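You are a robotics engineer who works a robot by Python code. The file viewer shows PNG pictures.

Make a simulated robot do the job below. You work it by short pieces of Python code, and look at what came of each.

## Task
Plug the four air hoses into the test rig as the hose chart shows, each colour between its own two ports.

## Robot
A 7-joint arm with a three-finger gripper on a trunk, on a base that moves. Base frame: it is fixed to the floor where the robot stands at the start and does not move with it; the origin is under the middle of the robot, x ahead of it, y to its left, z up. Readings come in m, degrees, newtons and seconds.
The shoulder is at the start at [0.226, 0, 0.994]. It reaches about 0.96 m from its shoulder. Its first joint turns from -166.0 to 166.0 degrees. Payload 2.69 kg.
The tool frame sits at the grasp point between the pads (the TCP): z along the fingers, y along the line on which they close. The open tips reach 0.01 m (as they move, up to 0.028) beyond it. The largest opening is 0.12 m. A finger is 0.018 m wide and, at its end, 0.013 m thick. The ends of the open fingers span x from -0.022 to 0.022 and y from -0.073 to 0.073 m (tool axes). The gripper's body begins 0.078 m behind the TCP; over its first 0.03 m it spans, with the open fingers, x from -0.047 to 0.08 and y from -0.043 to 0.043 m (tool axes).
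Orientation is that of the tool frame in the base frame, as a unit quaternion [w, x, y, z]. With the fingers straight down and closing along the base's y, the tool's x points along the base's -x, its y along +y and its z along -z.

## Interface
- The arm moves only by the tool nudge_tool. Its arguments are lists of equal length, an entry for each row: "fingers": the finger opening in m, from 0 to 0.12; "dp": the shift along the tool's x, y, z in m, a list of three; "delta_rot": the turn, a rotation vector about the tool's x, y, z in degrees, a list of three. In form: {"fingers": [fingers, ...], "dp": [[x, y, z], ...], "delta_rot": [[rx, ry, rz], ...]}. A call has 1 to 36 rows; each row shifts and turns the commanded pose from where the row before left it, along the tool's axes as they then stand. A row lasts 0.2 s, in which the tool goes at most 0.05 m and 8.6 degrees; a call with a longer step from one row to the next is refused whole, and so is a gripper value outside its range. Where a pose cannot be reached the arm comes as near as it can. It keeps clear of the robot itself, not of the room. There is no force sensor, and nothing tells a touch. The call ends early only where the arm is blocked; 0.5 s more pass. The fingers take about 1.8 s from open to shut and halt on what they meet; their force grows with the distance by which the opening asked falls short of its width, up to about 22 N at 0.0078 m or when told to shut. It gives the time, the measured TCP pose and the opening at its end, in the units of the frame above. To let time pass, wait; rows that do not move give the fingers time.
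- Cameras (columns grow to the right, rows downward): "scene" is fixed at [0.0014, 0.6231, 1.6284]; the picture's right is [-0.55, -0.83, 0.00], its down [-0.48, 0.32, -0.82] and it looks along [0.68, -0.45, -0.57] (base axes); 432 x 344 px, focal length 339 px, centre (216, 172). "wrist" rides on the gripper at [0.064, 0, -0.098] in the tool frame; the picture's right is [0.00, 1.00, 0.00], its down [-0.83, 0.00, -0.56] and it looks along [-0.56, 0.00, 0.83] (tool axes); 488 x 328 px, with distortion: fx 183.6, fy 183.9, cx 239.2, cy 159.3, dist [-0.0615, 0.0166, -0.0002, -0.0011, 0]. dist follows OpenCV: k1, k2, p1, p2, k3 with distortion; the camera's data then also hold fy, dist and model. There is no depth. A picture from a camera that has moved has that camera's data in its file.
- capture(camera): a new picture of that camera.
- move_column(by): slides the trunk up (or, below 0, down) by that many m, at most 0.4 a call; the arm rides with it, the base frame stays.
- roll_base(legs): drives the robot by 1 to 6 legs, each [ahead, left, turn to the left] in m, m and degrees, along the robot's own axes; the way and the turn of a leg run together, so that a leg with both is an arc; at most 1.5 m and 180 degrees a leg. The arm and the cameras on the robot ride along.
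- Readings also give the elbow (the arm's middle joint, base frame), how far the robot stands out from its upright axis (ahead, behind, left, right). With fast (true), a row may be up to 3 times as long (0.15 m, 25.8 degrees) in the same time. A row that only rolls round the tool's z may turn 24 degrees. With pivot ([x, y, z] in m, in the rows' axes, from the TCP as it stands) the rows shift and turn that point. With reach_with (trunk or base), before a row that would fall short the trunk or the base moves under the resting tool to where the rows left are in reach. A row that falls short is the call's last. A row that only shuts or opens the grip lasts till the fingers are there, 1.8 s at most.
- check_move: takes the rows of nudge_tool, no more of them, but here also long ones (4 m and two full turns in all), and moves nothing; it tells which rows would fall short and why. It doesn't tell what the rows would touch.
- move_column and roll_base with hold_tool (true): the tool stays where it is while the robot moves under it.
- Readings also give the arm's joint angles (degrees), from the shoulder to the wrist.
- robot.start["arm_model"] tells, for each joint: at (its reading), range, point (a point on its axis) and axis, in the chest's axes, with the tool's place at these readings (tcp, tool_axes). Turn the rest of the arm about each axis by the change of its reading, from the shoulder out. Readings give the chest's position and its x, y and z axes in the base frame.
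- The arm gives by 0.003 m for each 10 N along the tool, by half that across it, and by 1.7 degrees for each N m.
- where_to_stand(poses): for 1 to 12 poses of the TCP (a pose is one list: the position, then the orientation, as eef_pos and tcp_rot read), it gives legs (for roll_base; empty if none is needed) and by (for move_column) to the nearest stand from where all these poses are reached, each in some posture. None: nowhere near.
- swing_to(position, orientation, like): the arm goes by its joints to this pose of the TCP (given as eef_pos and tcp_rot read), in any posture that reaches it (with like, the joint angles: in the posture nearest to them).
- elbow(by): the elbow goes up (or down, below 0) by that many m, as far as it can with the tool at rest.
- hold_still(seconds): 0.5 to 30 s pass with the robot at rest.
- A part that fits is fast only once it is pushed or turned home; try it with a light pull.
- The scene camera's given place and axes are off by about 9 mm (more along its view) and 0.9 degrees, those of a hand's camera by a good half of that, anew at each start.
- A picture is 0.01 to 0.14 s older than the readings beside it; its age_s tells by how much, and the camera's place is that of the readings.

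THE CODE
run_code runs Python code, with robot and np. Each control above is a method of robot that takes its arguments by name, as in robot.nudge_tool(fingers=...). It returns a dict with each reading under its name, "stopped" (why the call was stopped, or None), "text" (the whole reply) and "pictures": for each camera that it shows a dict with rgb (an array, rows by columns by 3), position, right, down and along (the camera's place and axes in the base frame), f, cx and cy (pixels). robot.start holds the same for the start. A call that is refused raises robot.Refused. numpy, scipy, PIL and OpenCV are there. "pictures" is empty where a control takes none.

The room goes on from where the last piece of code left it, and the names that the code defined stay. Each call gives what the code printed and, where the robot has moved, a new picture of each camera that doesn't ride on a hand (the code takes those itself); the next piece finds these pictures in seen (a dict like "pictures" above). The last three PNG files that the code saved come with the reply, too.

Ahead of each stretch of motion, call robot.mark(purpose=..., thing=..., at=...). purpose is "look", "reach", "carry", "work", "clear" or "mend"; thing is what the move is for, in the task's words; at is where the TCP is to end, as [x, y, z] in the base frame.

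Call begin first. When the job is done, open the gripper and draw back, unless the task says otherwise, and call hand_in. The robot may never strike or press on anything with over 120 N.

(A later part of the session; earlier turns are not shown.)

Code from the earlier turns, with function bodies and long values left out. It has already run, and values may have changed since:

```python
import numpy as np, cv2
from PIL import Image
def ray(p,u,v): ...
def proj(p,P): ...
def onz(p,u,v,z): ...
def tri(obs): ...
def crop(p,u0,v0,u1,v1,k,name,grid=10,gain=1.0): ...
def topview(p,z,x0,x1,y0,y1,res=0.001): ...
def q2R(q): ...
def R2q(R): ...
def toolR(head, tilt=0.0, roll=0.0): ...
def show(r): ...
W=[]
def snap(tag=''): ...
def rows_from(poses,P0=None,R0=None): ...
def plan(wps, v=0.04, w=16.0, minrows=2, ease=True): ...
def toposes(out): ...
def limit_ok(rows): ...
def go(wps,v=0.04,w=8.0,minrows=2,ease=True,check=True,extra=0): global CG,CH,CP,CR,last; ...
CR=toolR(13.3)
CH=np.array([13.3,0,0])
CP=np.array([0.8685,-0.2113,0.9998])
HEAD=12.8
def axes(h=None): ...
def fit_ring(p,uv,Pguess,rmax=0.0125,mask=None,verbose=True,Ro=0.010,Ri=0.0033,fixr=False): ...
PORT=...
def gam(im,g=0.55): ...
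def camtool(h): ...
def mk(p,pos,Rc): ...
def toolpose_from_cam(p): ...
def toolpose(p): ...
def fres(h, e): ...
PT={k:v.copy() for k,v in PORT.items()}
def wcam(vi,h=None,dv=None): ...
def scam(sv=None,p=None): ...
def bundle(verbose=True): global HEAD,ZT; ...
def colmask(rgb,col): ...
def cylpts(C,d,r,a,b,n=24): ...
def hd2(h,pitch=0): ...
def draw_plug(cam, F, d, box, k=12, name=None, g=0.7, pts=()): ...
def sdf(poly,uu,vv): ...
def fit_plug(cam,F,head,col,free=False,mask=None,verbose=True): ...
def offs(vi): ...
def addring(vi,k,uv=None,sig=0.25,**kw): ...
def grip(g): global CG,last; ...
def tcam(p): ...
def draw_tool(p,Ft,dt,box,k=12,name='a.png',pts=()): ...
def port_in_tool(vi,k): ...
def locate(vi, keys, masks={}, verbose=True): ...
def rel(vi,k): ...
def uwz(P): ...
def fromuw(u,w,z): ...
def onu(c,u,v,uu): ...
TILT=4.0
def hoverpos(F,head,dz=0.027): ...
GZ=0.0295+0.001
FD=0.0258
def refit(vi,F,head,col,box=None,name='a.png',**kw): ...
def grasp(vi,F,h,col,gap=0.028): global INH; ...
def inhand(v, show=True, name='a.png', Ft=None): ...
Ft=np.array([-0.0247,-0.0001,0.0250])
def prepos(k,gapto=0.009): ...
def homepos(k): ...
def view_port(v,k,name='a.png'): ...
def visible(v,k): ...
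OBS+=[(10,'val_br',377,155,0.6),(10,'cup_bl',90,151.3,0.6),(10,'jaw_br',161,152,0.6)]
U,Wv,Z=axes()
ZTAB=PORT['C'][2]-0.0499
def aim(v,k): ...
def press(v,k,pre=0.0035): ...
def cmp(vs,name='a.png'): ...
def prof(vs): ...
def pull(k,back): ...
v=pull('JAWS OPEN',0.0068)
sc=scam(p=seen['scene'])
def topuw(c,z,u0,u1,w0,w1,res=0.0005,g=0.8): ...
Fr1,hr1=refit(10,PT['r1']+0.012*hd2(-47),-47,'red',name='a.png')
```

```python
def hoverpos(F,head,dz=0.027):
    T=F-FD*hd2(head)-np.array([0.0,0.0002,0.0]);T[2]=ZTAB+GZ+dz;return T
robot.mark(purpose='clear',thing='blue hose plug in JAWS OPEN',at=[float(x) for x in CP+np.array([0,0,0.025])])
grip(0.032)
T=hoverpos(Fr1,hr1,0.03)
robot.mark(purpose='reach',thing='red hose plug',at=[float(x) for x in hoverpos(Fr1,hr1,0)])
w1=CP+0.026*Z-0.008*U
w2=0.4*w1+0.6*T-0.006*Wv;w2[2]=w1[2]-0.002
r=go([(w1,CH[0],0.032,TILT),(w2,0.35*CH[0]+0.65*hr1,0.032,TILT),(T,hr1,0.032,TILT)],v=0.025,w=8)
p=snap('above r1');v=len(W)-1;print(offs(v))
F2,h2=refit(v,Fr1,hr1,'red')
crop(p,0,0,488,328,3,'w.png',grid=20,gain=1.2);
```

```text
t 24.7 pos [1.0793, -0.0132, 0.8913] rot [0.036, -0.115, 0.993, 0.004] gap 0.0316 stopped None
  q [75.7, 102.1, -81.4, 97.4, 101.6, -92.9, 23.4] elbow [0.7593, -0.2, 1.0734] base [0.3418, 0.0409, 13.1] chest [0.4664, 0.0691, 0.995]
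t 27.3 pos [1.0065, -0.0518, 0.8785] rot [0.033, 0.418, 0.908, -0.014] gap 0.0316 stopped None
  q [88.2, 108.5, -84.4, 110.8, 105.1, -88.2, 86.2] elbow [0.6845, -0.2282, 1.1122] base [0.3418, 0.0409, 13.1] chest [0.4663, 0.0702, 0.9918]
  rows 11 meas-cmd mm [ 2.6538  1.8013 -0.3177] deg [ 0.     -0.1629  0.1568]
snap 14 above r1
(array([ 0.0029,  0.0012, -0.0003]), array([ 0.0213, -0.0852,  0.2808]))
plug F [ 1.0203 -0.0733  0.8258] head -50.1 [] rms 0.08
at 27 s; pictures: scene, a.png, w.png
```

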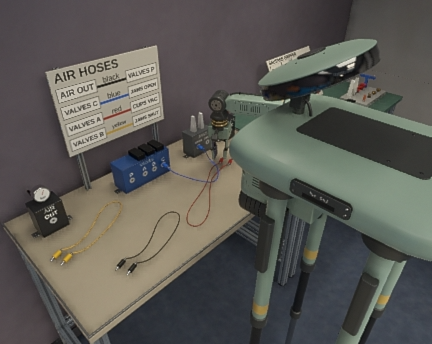

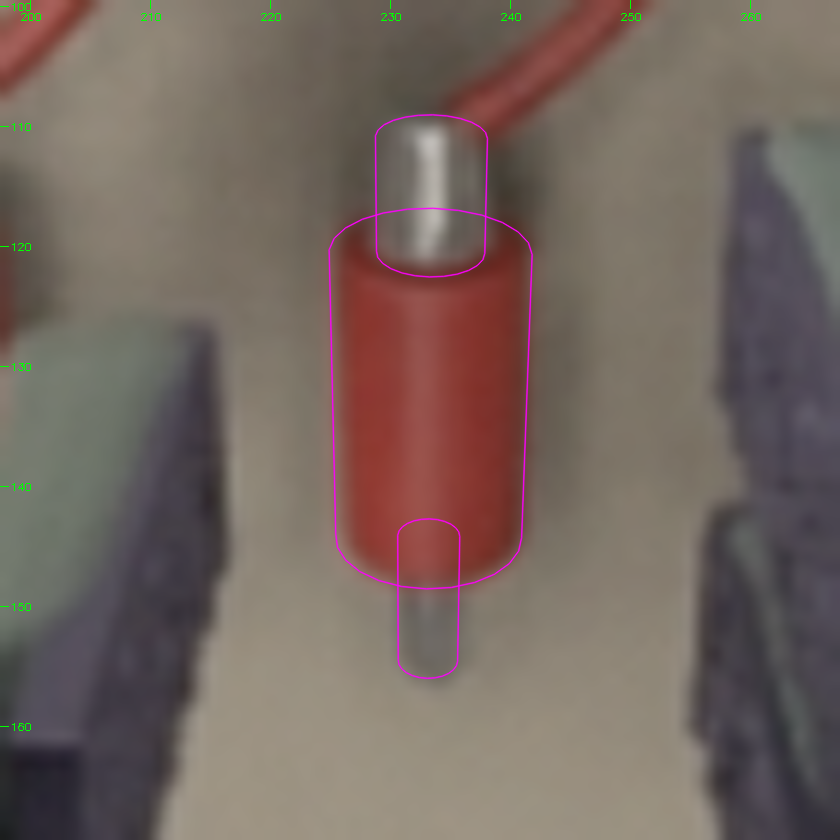

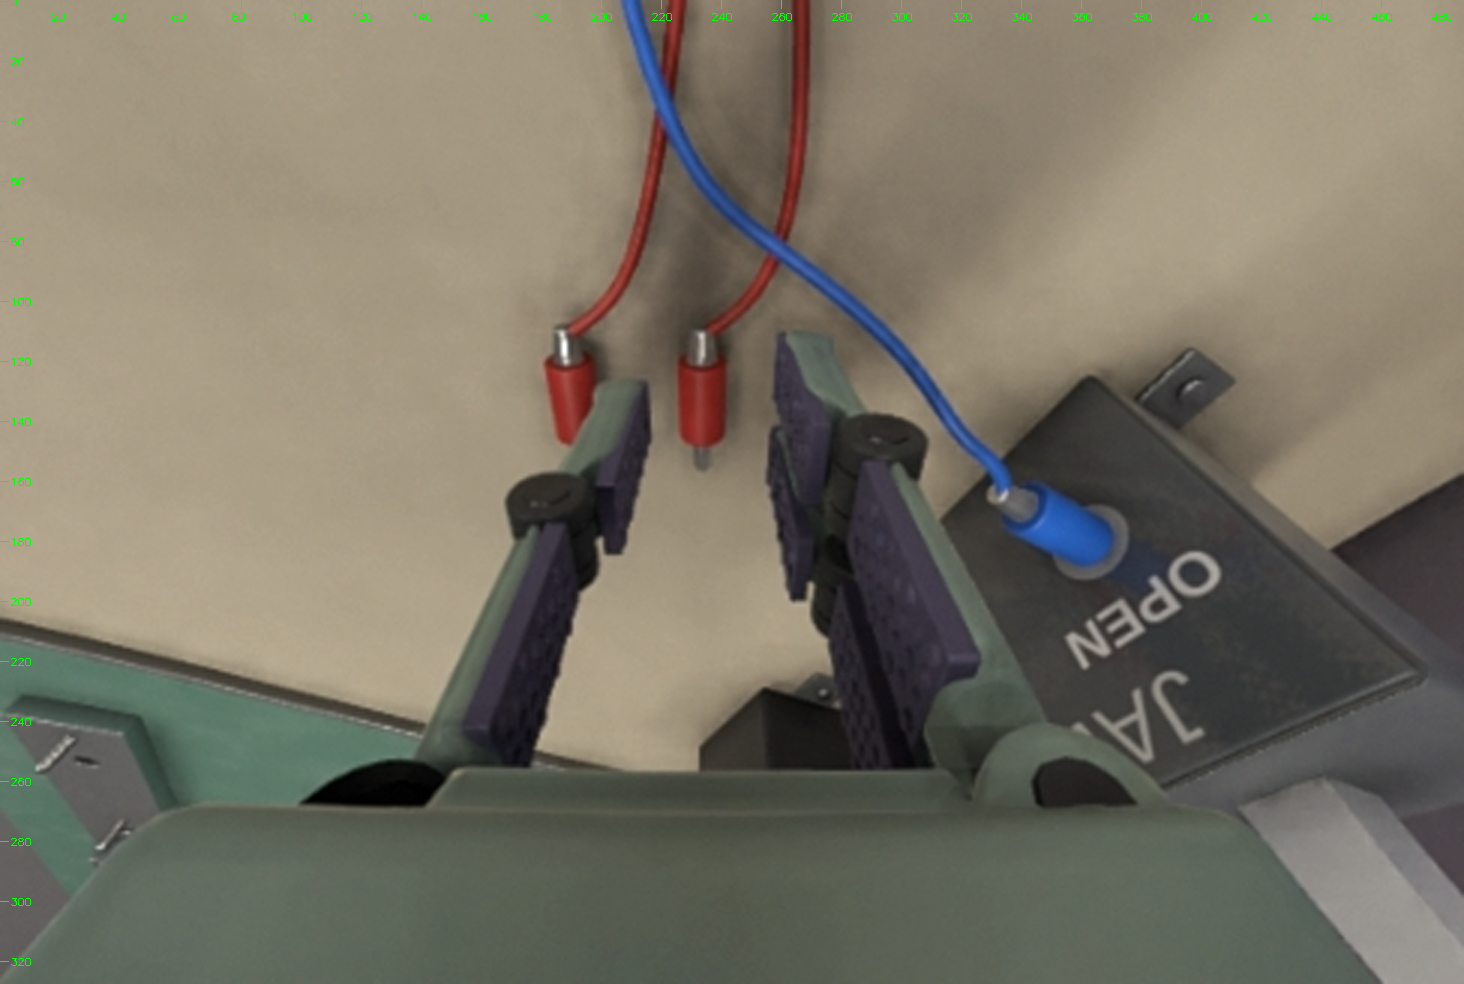

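```python
def grasp(vi,F,h,col,side=0.003,gap=0.033):
    c=wcam(vi);o,a=offs(vi)
    T=F-FD*hd2(h);T[2]=ZTAB+GZ;T=T-o;n=hd2(h+90)
    print('shift mm',CR.T@(T-CP)*1000)
    T1=T+side*n+0.0005*Z
    if side: r=go([(T1,h-a[2],gap,TILT),(T,h-a[2],gap-0.010,TILT)],v=0.016,minrows=5)
    else: r=go([(T,h-a[2],gap,TILT)],v=0.02)
    if r is None: return
    r=grip(0.0)
    p=snap('gripped '+col);v=len(W)-1
    return v
v=grasp(14,F2,h2,'red');print(offs(v))
Ft,dt=inhand(v)
```

```text
shift mm [ 3.1591 -3.0011 29.5203]
t 28.9 pos [1.0013, -0.0527, 0.8524] rot [0.034, 0.428, 0.903, -0.013] gap 0.0235 stopped None
  q [88.7, 106.8, -87.1, 112.9, 102.4, -85.7, 88.4] elbow [0.684, -0.2304, 1.0996] base [0.3419, 0.0409, 13.1] chest [0.4651, 0.0691, 0.9943]
  rows 5 meas-cmd mm [0.447  2.0151 3.251 ] deg [ 0.0814 -0.3505 -0.3037]
t 29.9 pos [1.0015, -0.0526, 0.8519] rot [0.034, 0.424, 0.905, -0.015] gap 0.015 stopped None
  q [88.6, 106.8, -87.2, 112.9, 102.3, -85.8, 88.0] elbow [0.6856, -0.2333, 1.0995] base [0.3418, 0.0409, 13.1] chest [0.4652, 0.0691, 0.9943]
snap 15 gripped red
(array([0.0014, 0.0024, 0.0021]), array([-0.0956, -0.2303,  0.3033]))
at 30 s; pictures: scene, a.png
```

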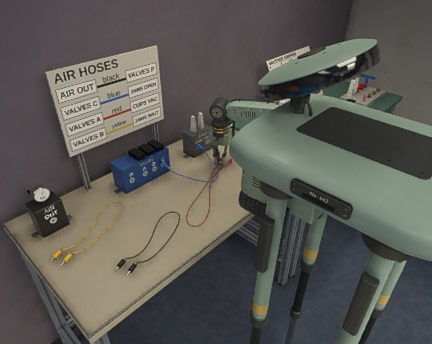

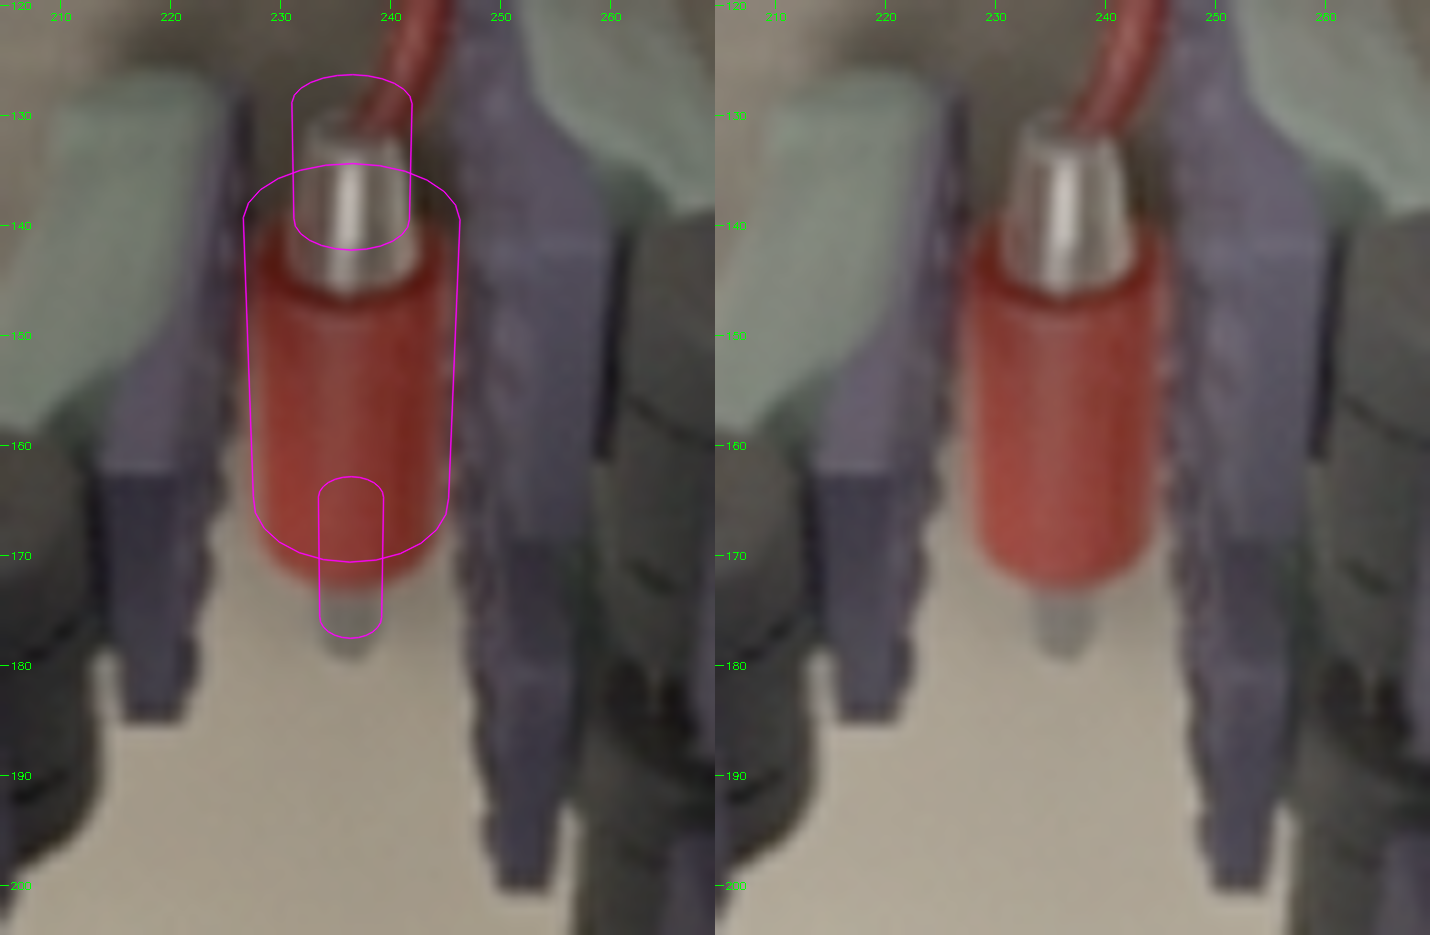

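```python
crop(W[15],0,0,488,328,3,'w.png',grid=20,gain=1.2)
# measure the hand's true height from the other red plug and the box corner
Fr2,hr2=refit(14,PT['r2']+0.012*hd2(-49),-49,'red',name=None,mask=lambda u,v:(u<197)|(v<123))
for vi in (14,15):
    c=wcam(vi);print(vi,c['P'],W[vi]['tcp'],toolpose_from_cam(W[vi])[0],W[vi]['CP'],'jaw_bl',proj(c,PT['jaw_bl']),'bolt',proj(c,PT['bolt']))
a=crop(gam(W[14]['rgb'],0.7),345,105,425,165,9,None);b=crop(gam(W[15]['rgb'],0.7),365,110,445,170,9,None)
Image.fromarray(np.hstack([a,b])).save('b.png')
```

```text
plug F [ 0.9902 -0.0987  0.8258] head -49.9 [] rms 0.24
14 [ 1.0068 -0.0524  0.8785] [ 1.0065 -0.0518  0.8785] [ 1.007  -0.0529  0.8785] [ 1.0038 -0.0536  0.8788] jaw_bl [[362.7495 124.7601]] bolt [[396.2321 129.7858]]
15 [ 1.0023 -0.0524  0.8512] [ 1.0015 -0.0526  0.8519] [ 1.0031 -0.0521  0.8505] [ 1.0009 -0.0547  0.8491] jaw_bl [[382.9046 141.0922]] bolt [[420.6149 145.9606]]
at 30 s; pictures: w.png, b.png
```

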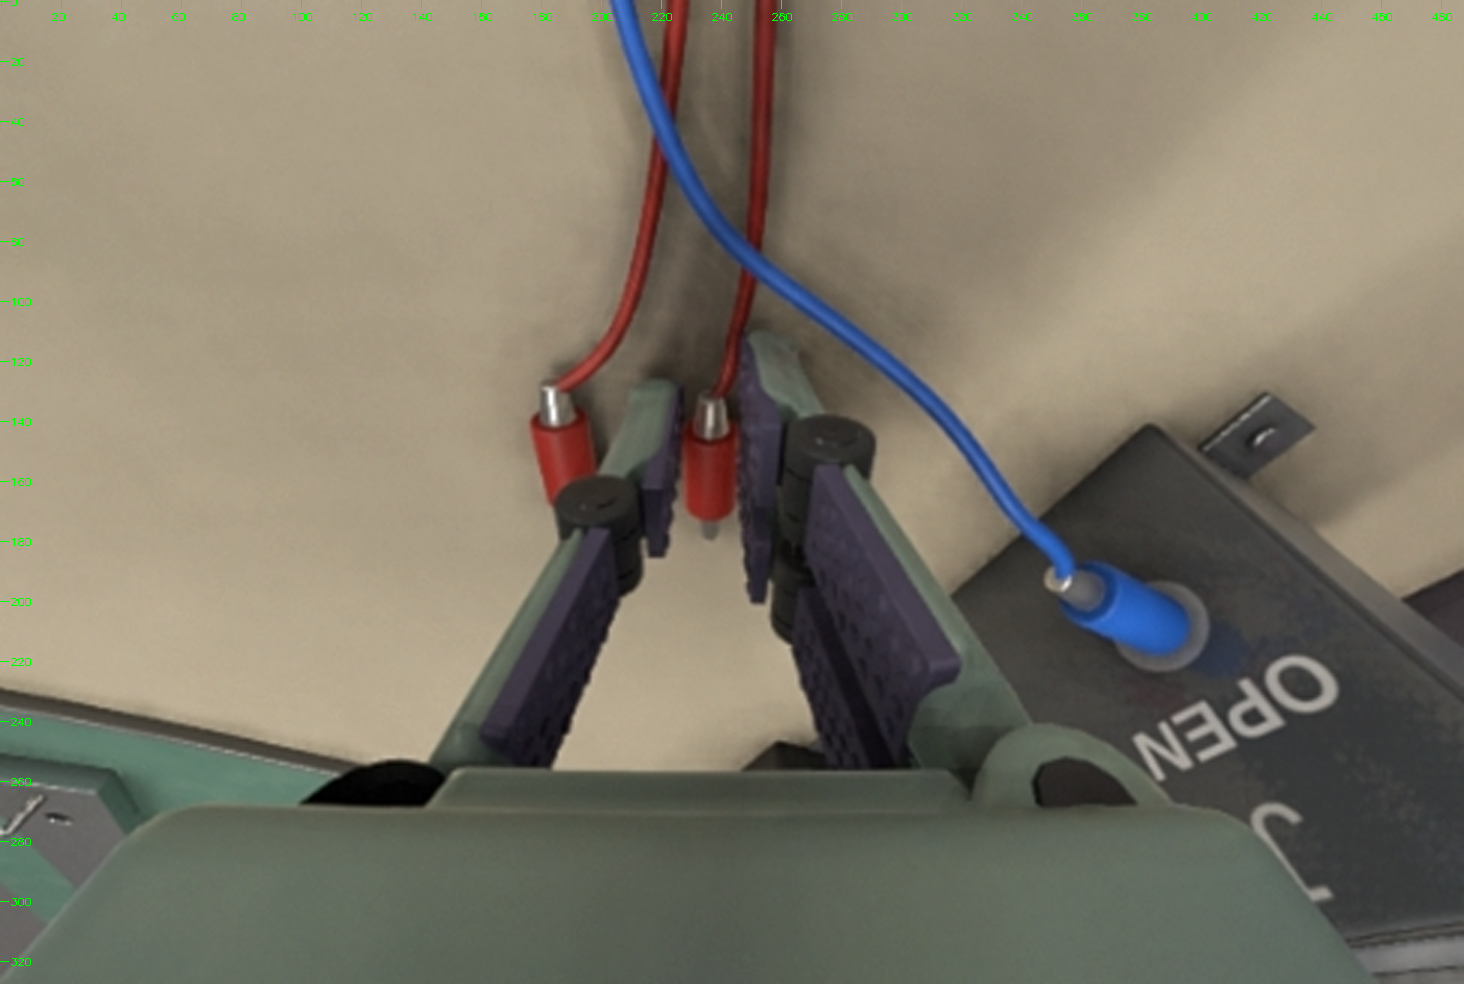

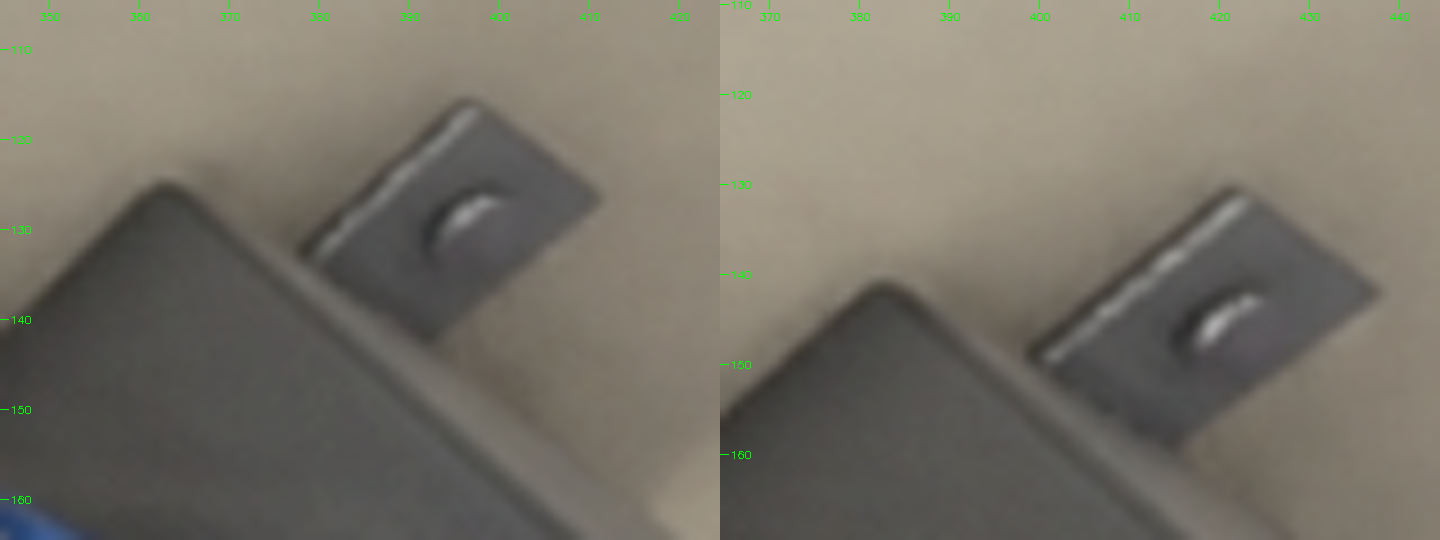

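```python
Ft=np.array([-0.0275,-0.0001,0.0263])
robot.mark(purpose='carry',thing='red hose plug to CUPS VAC',at=homepos('VAC'))
T=prepos('VAC')-np.array([0.0012,0.0003,0])
w1=fromuw(0.972,-0.32,CP[2]+0.018);w2=fromuw(1.0,-0.44,T[2]-0.002)
r=go([(w1,-45,0.0,TILT),(w2,-6,0.0,TILT),(T,HEAD-0.2,0.0,TILT)],v=0.028,w=7.5)
p=snap('before VAC');v=len(W)-1;print(offs(v),[k for k in PORT if visible(v,k)])
view_port(v,'VAC');crop(p,0,0,488,328,3,'w.png',grid=20,gain=1.2);
```

```text
t 32.6 pos [1.1066, -0.2231, 0.8916] rot [0.036, -0.113, 0.993, 0.003] gap 0.015 stopped None
  q [80.4, 101.7, -85.2, 70.3, 100.1, -94.3, -8.6] elbow [0.7342, -0.2196, 1.0683] base [0.3418, 0.0409, 13.1] chest [0.4672, 0.0691, 0.9917]
  rows 11 meas-cmd mm [ 2.2511 -0.5    -0.5396] deg [-0.0903 -0.1629 -0.1161]
snap 16 before VAC
(array([ 0.0018,  0.    , -0.0003]), array([-0.0619, -0.1008,  0.039 ])) ['SHUT', 'OPEN']
at 33 s; pictures: scene, a.png, w.png
```

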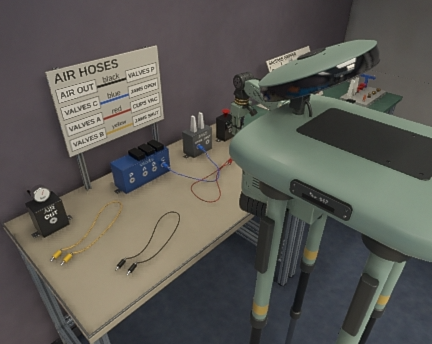

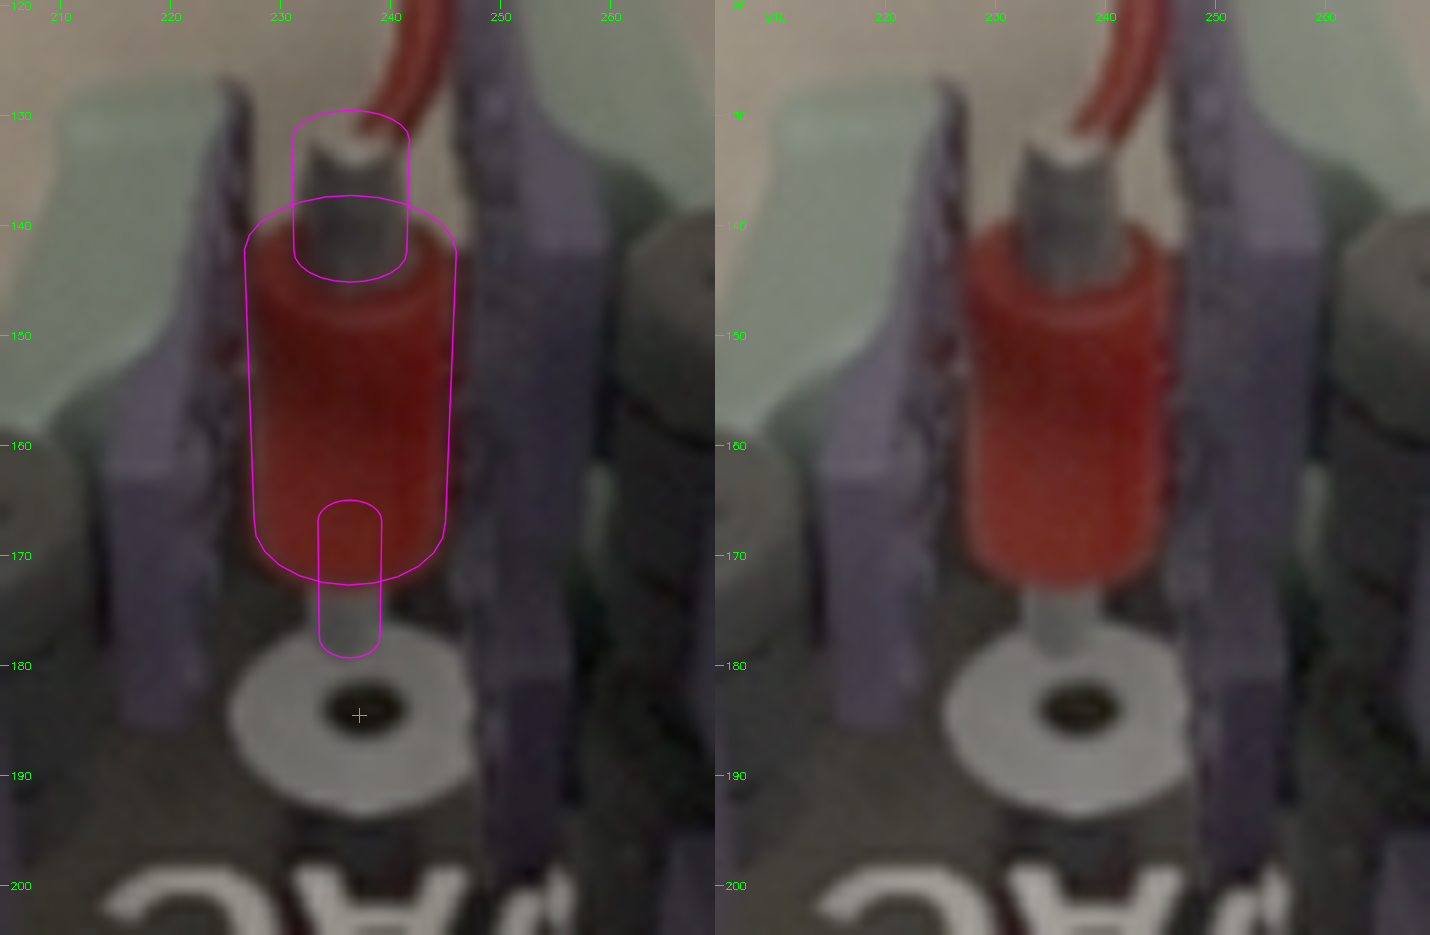

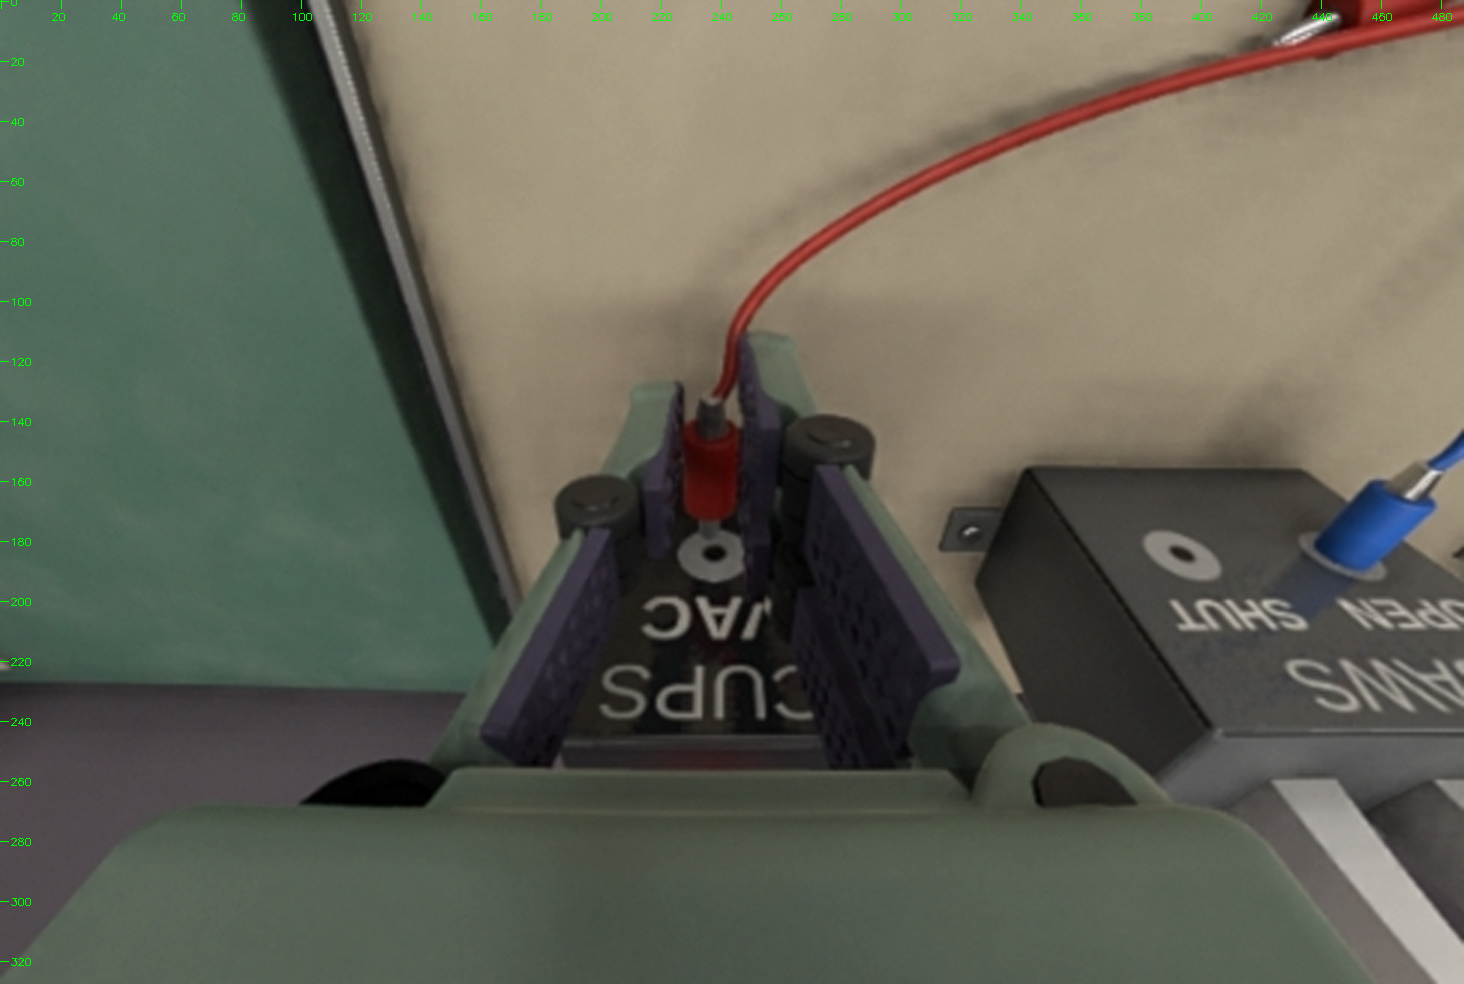

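```python
Image.fromarray(np.hstack([crop(gam(W[i]['rgb'],0.55),222,122,251,192,13,None) for i in (9,10,15,16)])).save('a.png')
addring(16,'VAC',mask=lambda u,v:(u<246)&(v>180));addring(16,'SHUT')
OBS+=[(16,'jaw_br',342.3,155.3,0.6),(16,'jaw_bl',433.3,156.2,0.6)]
fb=bundle(False);U,Wv,Z=axes();print(uwz(PORT['VAC']),offs(16));aim(16,'VAC');
```

```text
ring [237.2 184.6] -> [237.79 183.94] R [11.5   3.67] rms 5.1
ring [393.7 184.6] -> [393.4  184.33] R [11.15  3.69] rms 3.8
[ 1.0757 -0.4695  0.8681] (array([ 0.0018, -0.0001,  0.0001]), array([-0.0449, -0.0987,  0.0796]))
port in tool [-48.3895   1.3674  27.7771] ahead 20.9 lateral [ 0.    1.43 -0.02] axis err deg [-0.01  0.09 -0.09]
at 33 s; pictures: a.png
```

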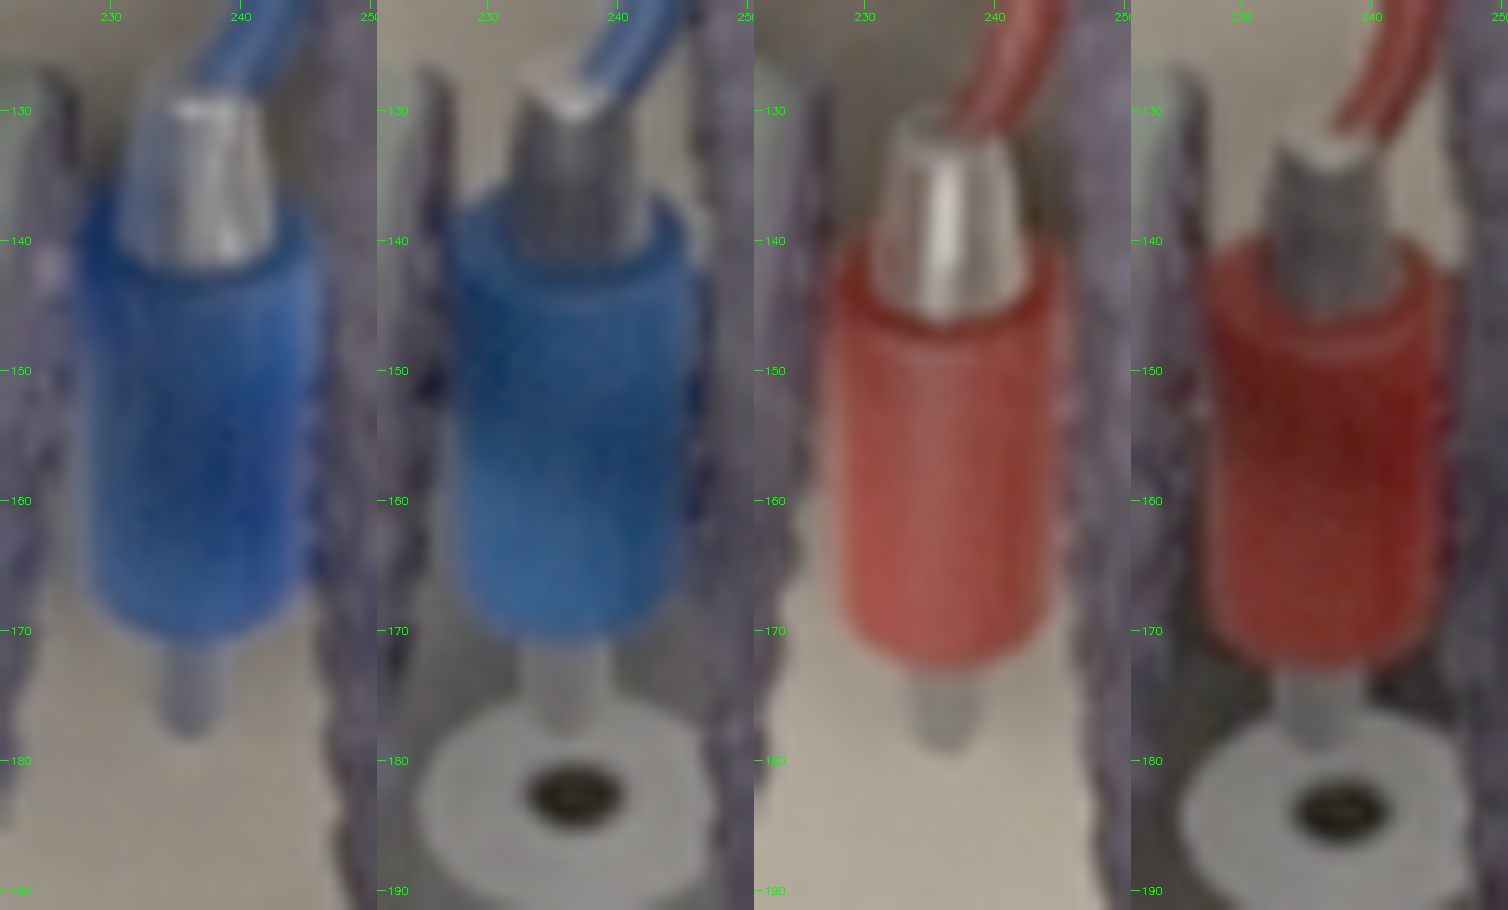

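```python
Ft=np.array([-0.0285,-0.0003,0.0274])
robot.mark(purpose='work',thing='push red hose plug into CUPS VAC',at=homepos('VAC'))
s,lat,Ut=aim(16,'VAC')
r=go([(CP+CR@(lat+0.004*Ut),CH[0],0.0,TILT),(CP+CR@(lat+(s-0.009)*Ut),CH[0],0.0,TILT)],v=0.006)
snap('entering VAC');v=len(W)-1
locate(v,['SHUT']);print(rel(v,'VAC'),Ft*1000,offs(v))
Image.fromarray(np.hstack([crop(gam(W[i]['rgb'],0.55),220,122,253,195,13,None) for i in (16,v)])).save('a.png')
```

```text
port in tool [-48.3895   1.3674  27.7771] ahead 19.9 lateral [-0.07  1.63 -1.04] axis err deg [-0.01  0.09 -0.09]
t 33.7 pos [1.116, -0.218, 0.8944] rot [0.033, -0.112, 0.993, 0.003] gap 0.015 stopped None
  q [78.4, 101.8, -85.3, 68.0, 99.7, -94.9, -8.7] elbow [0.7428, -0.2144, 1.0686] base [0.3418, 0.0409, 13.1] chest [0.467, 0.069, 0.9917]
  rows 4 meas-cmd mm [1.4408 0.5279 1.2356] deg [-0.1256  0.1789 -0.2285]
snap 17 entering VAC
ring [396.4 174.8] -> [396.38 175.23] R [11.03  3.67] rms 4.8
dv [-0.27 -0.04 -0.22 -0.01  0.    0.02] res [ 0. -0.]
[-38.01  -0.83  28.44] [-28.5  -0.3  27.4] (array([0.0012, 0.0005, 0.0008]), array([-0.201 ,  0.1976, -0.1224]))
at 34 s; pictures: scene, a.png
```

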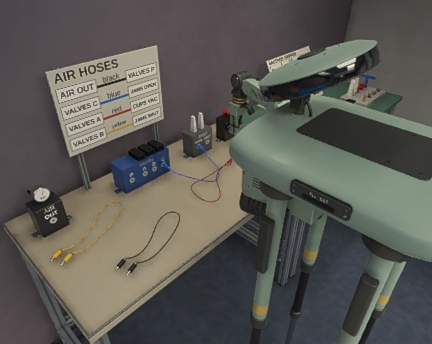

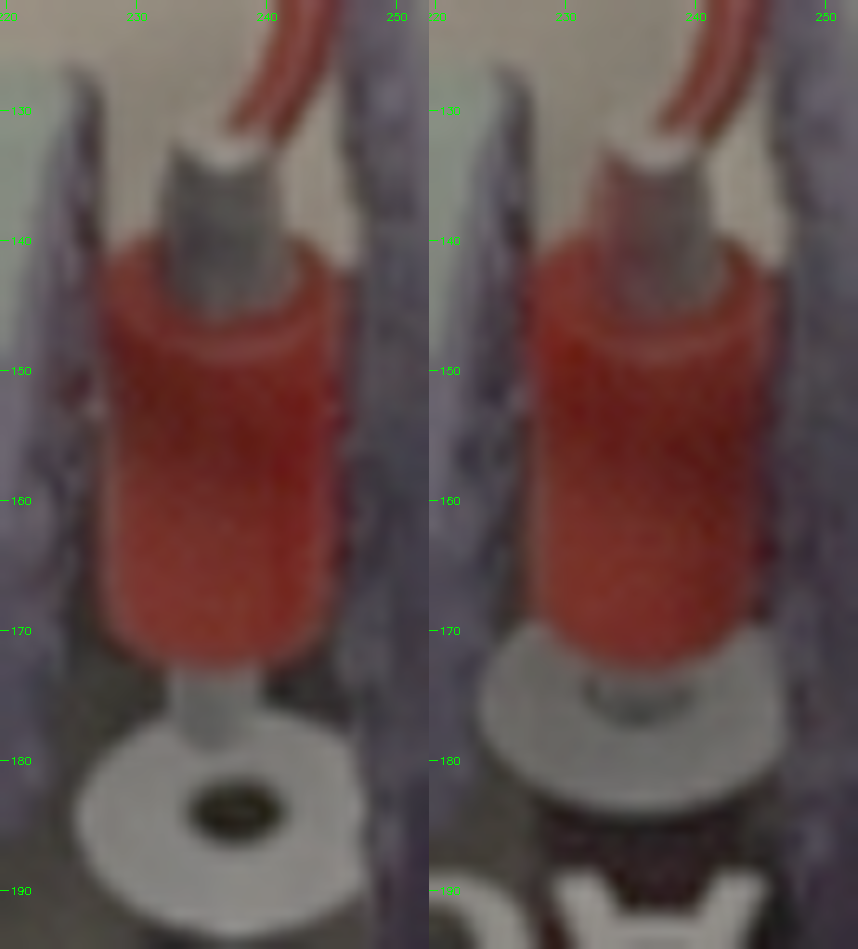

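```python
r=go([(CP+0.0138*U-0.0003*Wv,CH[0],0.0,TILT)],v=0.006,extra=1)
snap('home VAC');v=len(W)-1
locate(v,['SHUT']);print(rel(v,'VAC'),Ft*1000,offs(v))
cmp([12,17,v]);prof([12,v])
```

```text
t 35.0 pos [1.1245, -0.2167, 0.8951] rot [0.028, -0.113, 0.993, 0.003] gap 0.015 stopped None
  q [76.1, 101.6, -85.5, 65.0, 99.2, -95.7, -9.6] elbow [0.7571, -0.2067, 1.0664] base [0.3418, 0.0409, 13.1] chest [0.4653, 0.0699, 0.9918]
  rows 5 meas-cmd mm [-3.5596 -1.0476  1.9356] deg [-0.1949  0.7474 -0.1125]
snap 18 home VAC
ring [400.9 167.8] -> [401.63 168.12] R [11.18  3.72] rms 4.2
dv [ 0.11 -0.32 -0.38 -0.03 -0.   -0.01] res [-0. -0.]
[-29.5    0.05  28.27] [-28.5  -0.3  27.4] (array([-0.0035, -0.0014,  0.0015]), array([-0.2422,  0.7124, -0.0503]))
12 [13. 12. 14. 20. 34. 38. 35. 22. 15. 15. 15. 15. 15. 16.]
18 [52. 52. 51. 47. 40. 40. 44. 41. 18.  7.  7.  8.  8.  7.]
at 35 s; pictures: scene, a.png
```

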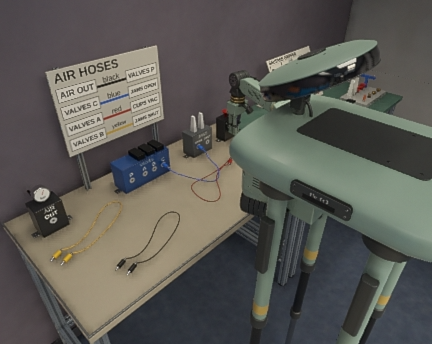

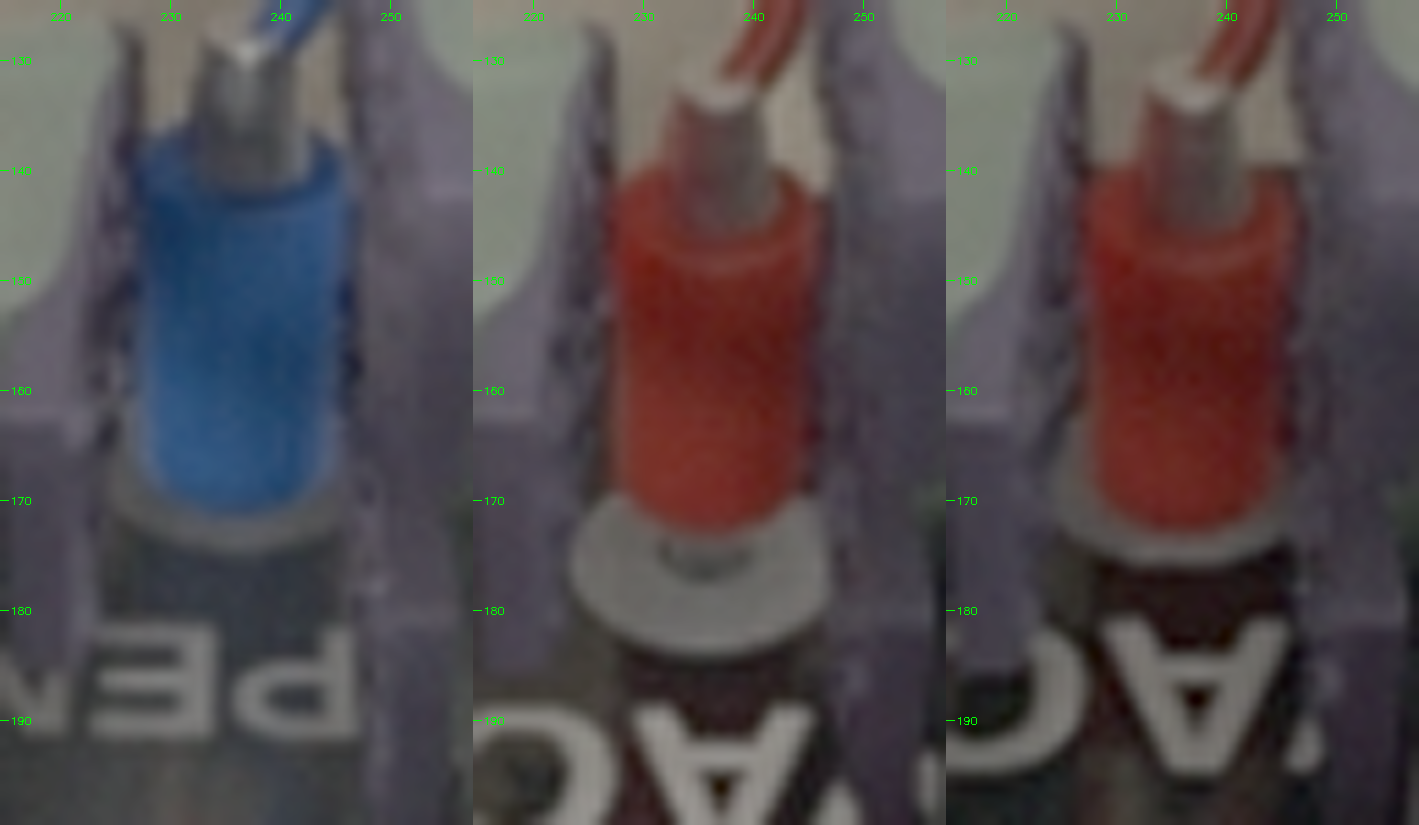

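```python
v=pull('CUPS VAC',0.007)
locate(v,['SHUT']);print(rel(v,'VAC'),offs(v))
cmp([18,v]);prof([18,v])
sc=scam(p=seen['scene'])
Image.fromarray(topuw(sc,ZTAB+0.003,0.75,1.14,-0.52,0.05,res=0.0004)).save('top.png')
```

```text
t 35.8 pos [1.1242, -0.2159, 0.8934] rot [0.037, -0.112, 0.993, 0.002] gap 0.015 stopped None
  q [77.2, 101.4, -85.0, 66.7, 99.0, -94.8, -8.7] elbow [0.7517, -0.2084, 1.067] base [0.3421, 0.0409, 13.1] chest [0.4667, 0.0698, 0.9908]
  rows 4 meas-cmd mm [2.9535 1.3591 0.2356] deg [-0.1871 -0.2893 -0.2343]
snap 19 pull CUPS VAC
ring [402.8 168.7] -> [402.47 168.12] R [11.16  3.68] rms 4.6
dv [ 0.2   0.19  0.38  0.02 -0.   -0.01] res [0.  0.1]
[-28.83  -0.33  27.87] (array([0.0034, 0.0008, 0.0006]), array([-0.2559, -0.2904, -0.1054]))
18 [52. 52. 51. 47. 40. 40. 44. 41. 18.  7.  7.  8.  8.  7.]
19 [57. 57. 55. 51. 44. 45. 50. 47. 26. 10.  9.  9.  9.  9.]
at 36 s; pictures: scene, a.png, top.png
```

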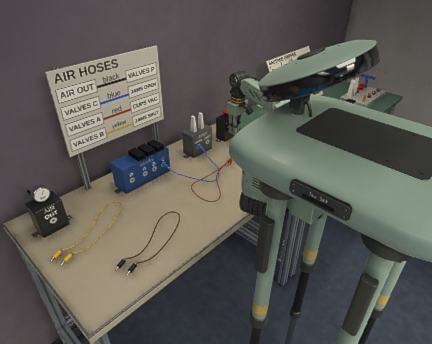

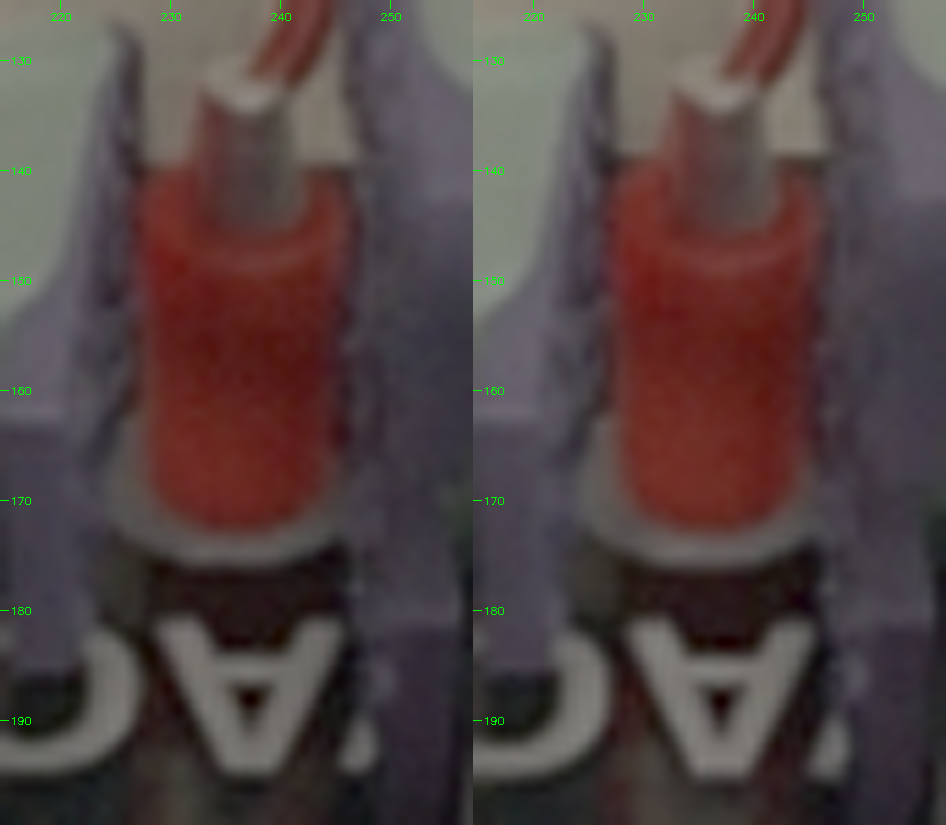

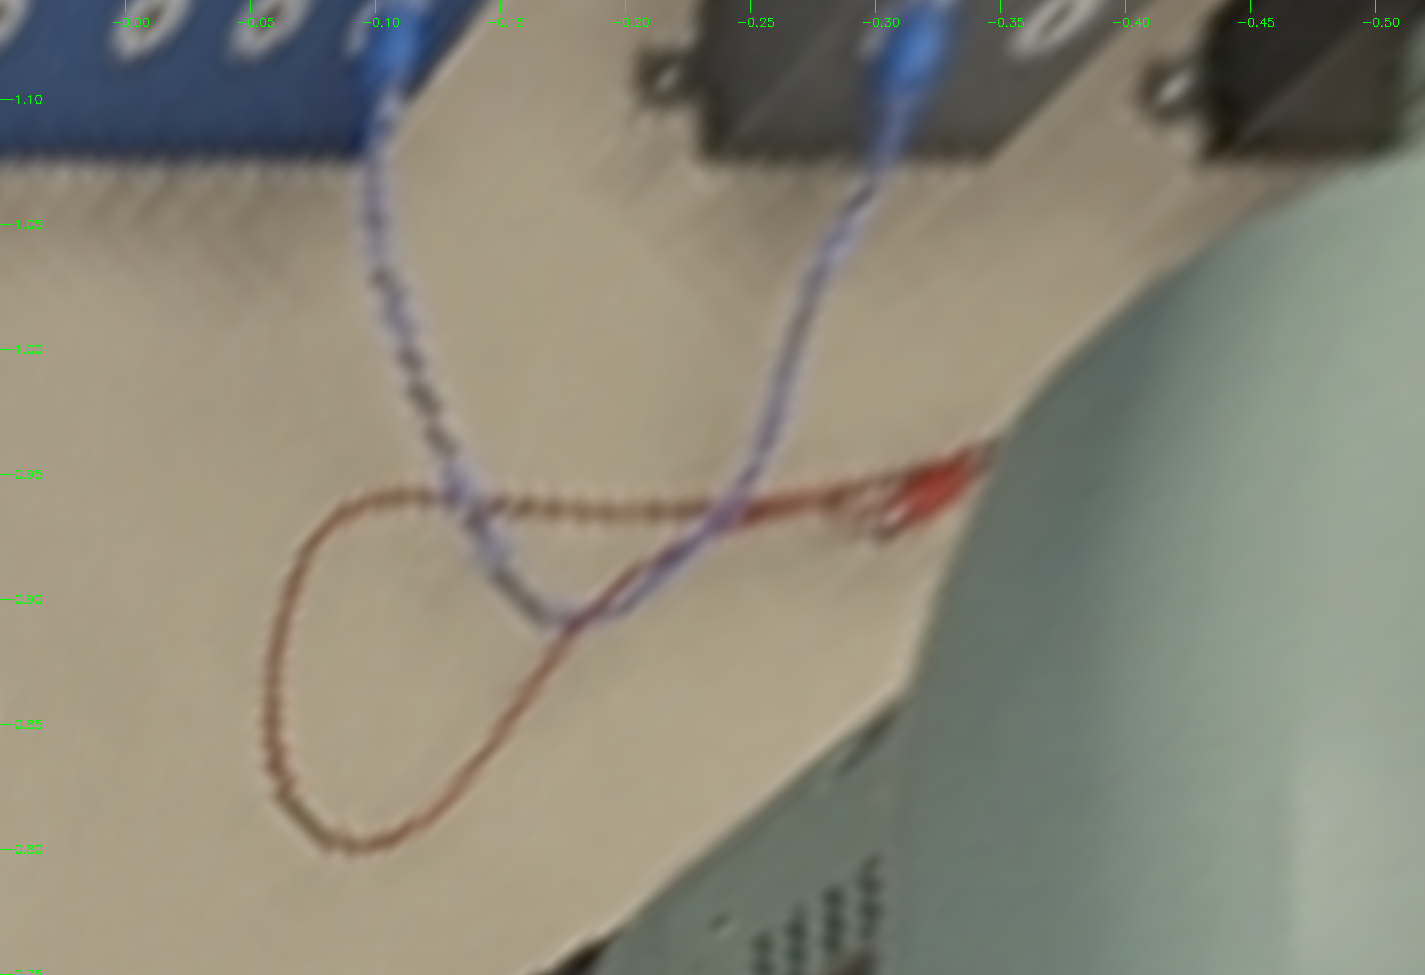

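```python
robot.mark(purpose='clear',thing='red hose plug in CUPS VAC',at=[float(x) for x in CP+np.array([0,0,0.025])])
grip(0.034)
T=hoverpos(Fr2,hr2,0.036)-np.array([0.002,0.0005,0])
robot.mark(purpose='reach',thing='second red hose plug',at=[float(x) for x in hoverpos(Fr2,hr2,0)])
w1=CP+0.024*Z-0.008*U
w2=0.45*w1+0.55*T-0.008*U;w2[2]=w1[2]-0.004
r=go([(w1,CH[0],0.034,TILT),(w2,0.4*CH[0]+0.6*hr2,0.034,TILT),(T,hr2,0.034,TILT)],v=0.03,w=8)
p=snap('above r2');v=len(W)-1;print(offs(v))
crop(p,170,70,310,200,8,'a.png',gain=1.3)
crop(p,0,0,488,328,3,'w.png',grid=20,gain=1.2);
```

```text
t 36.6 pos [1.1214, -0.2141, 0.8941] rot [0.034, -0.116, 0.993, 0.004] gap 0.0339 stopped None
  q [77.2, 101.4, -85.0, 66.7, 99.2, -95.2, -9.1] elbow [0.7477, -0.2099, 1.0681] base [0.3418, 0.0409, 13.1] chest [0.4662, 0.0699, 0.9909]
t 39.3 pos [0.9711, -0.0789, 0.8849] rot [0.031, 0.42, 0.907, -0.016] gap 0.0335 stopped None
  q [95.5, 107.6, -81.2, 115.1, 105.5, -89.9, 84.0] elbow [0.6445, -0.2432, 1.1051] base [0.3418, 0.0409, 13.1] chest [0.4663, 0.0698, 0.9911]
  rows 11 meas-cmd mm [-0.4918  0.7856  0.0823] deg [-0.1059  0.1343  0.207 ]
snap 20 above r2
(array([-0.0007,  0.0006,  0.0002]), array([-0.1447,  0.079 ,  0.3576]))
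at 39 s; pictures: scene, a.png, w.png
```

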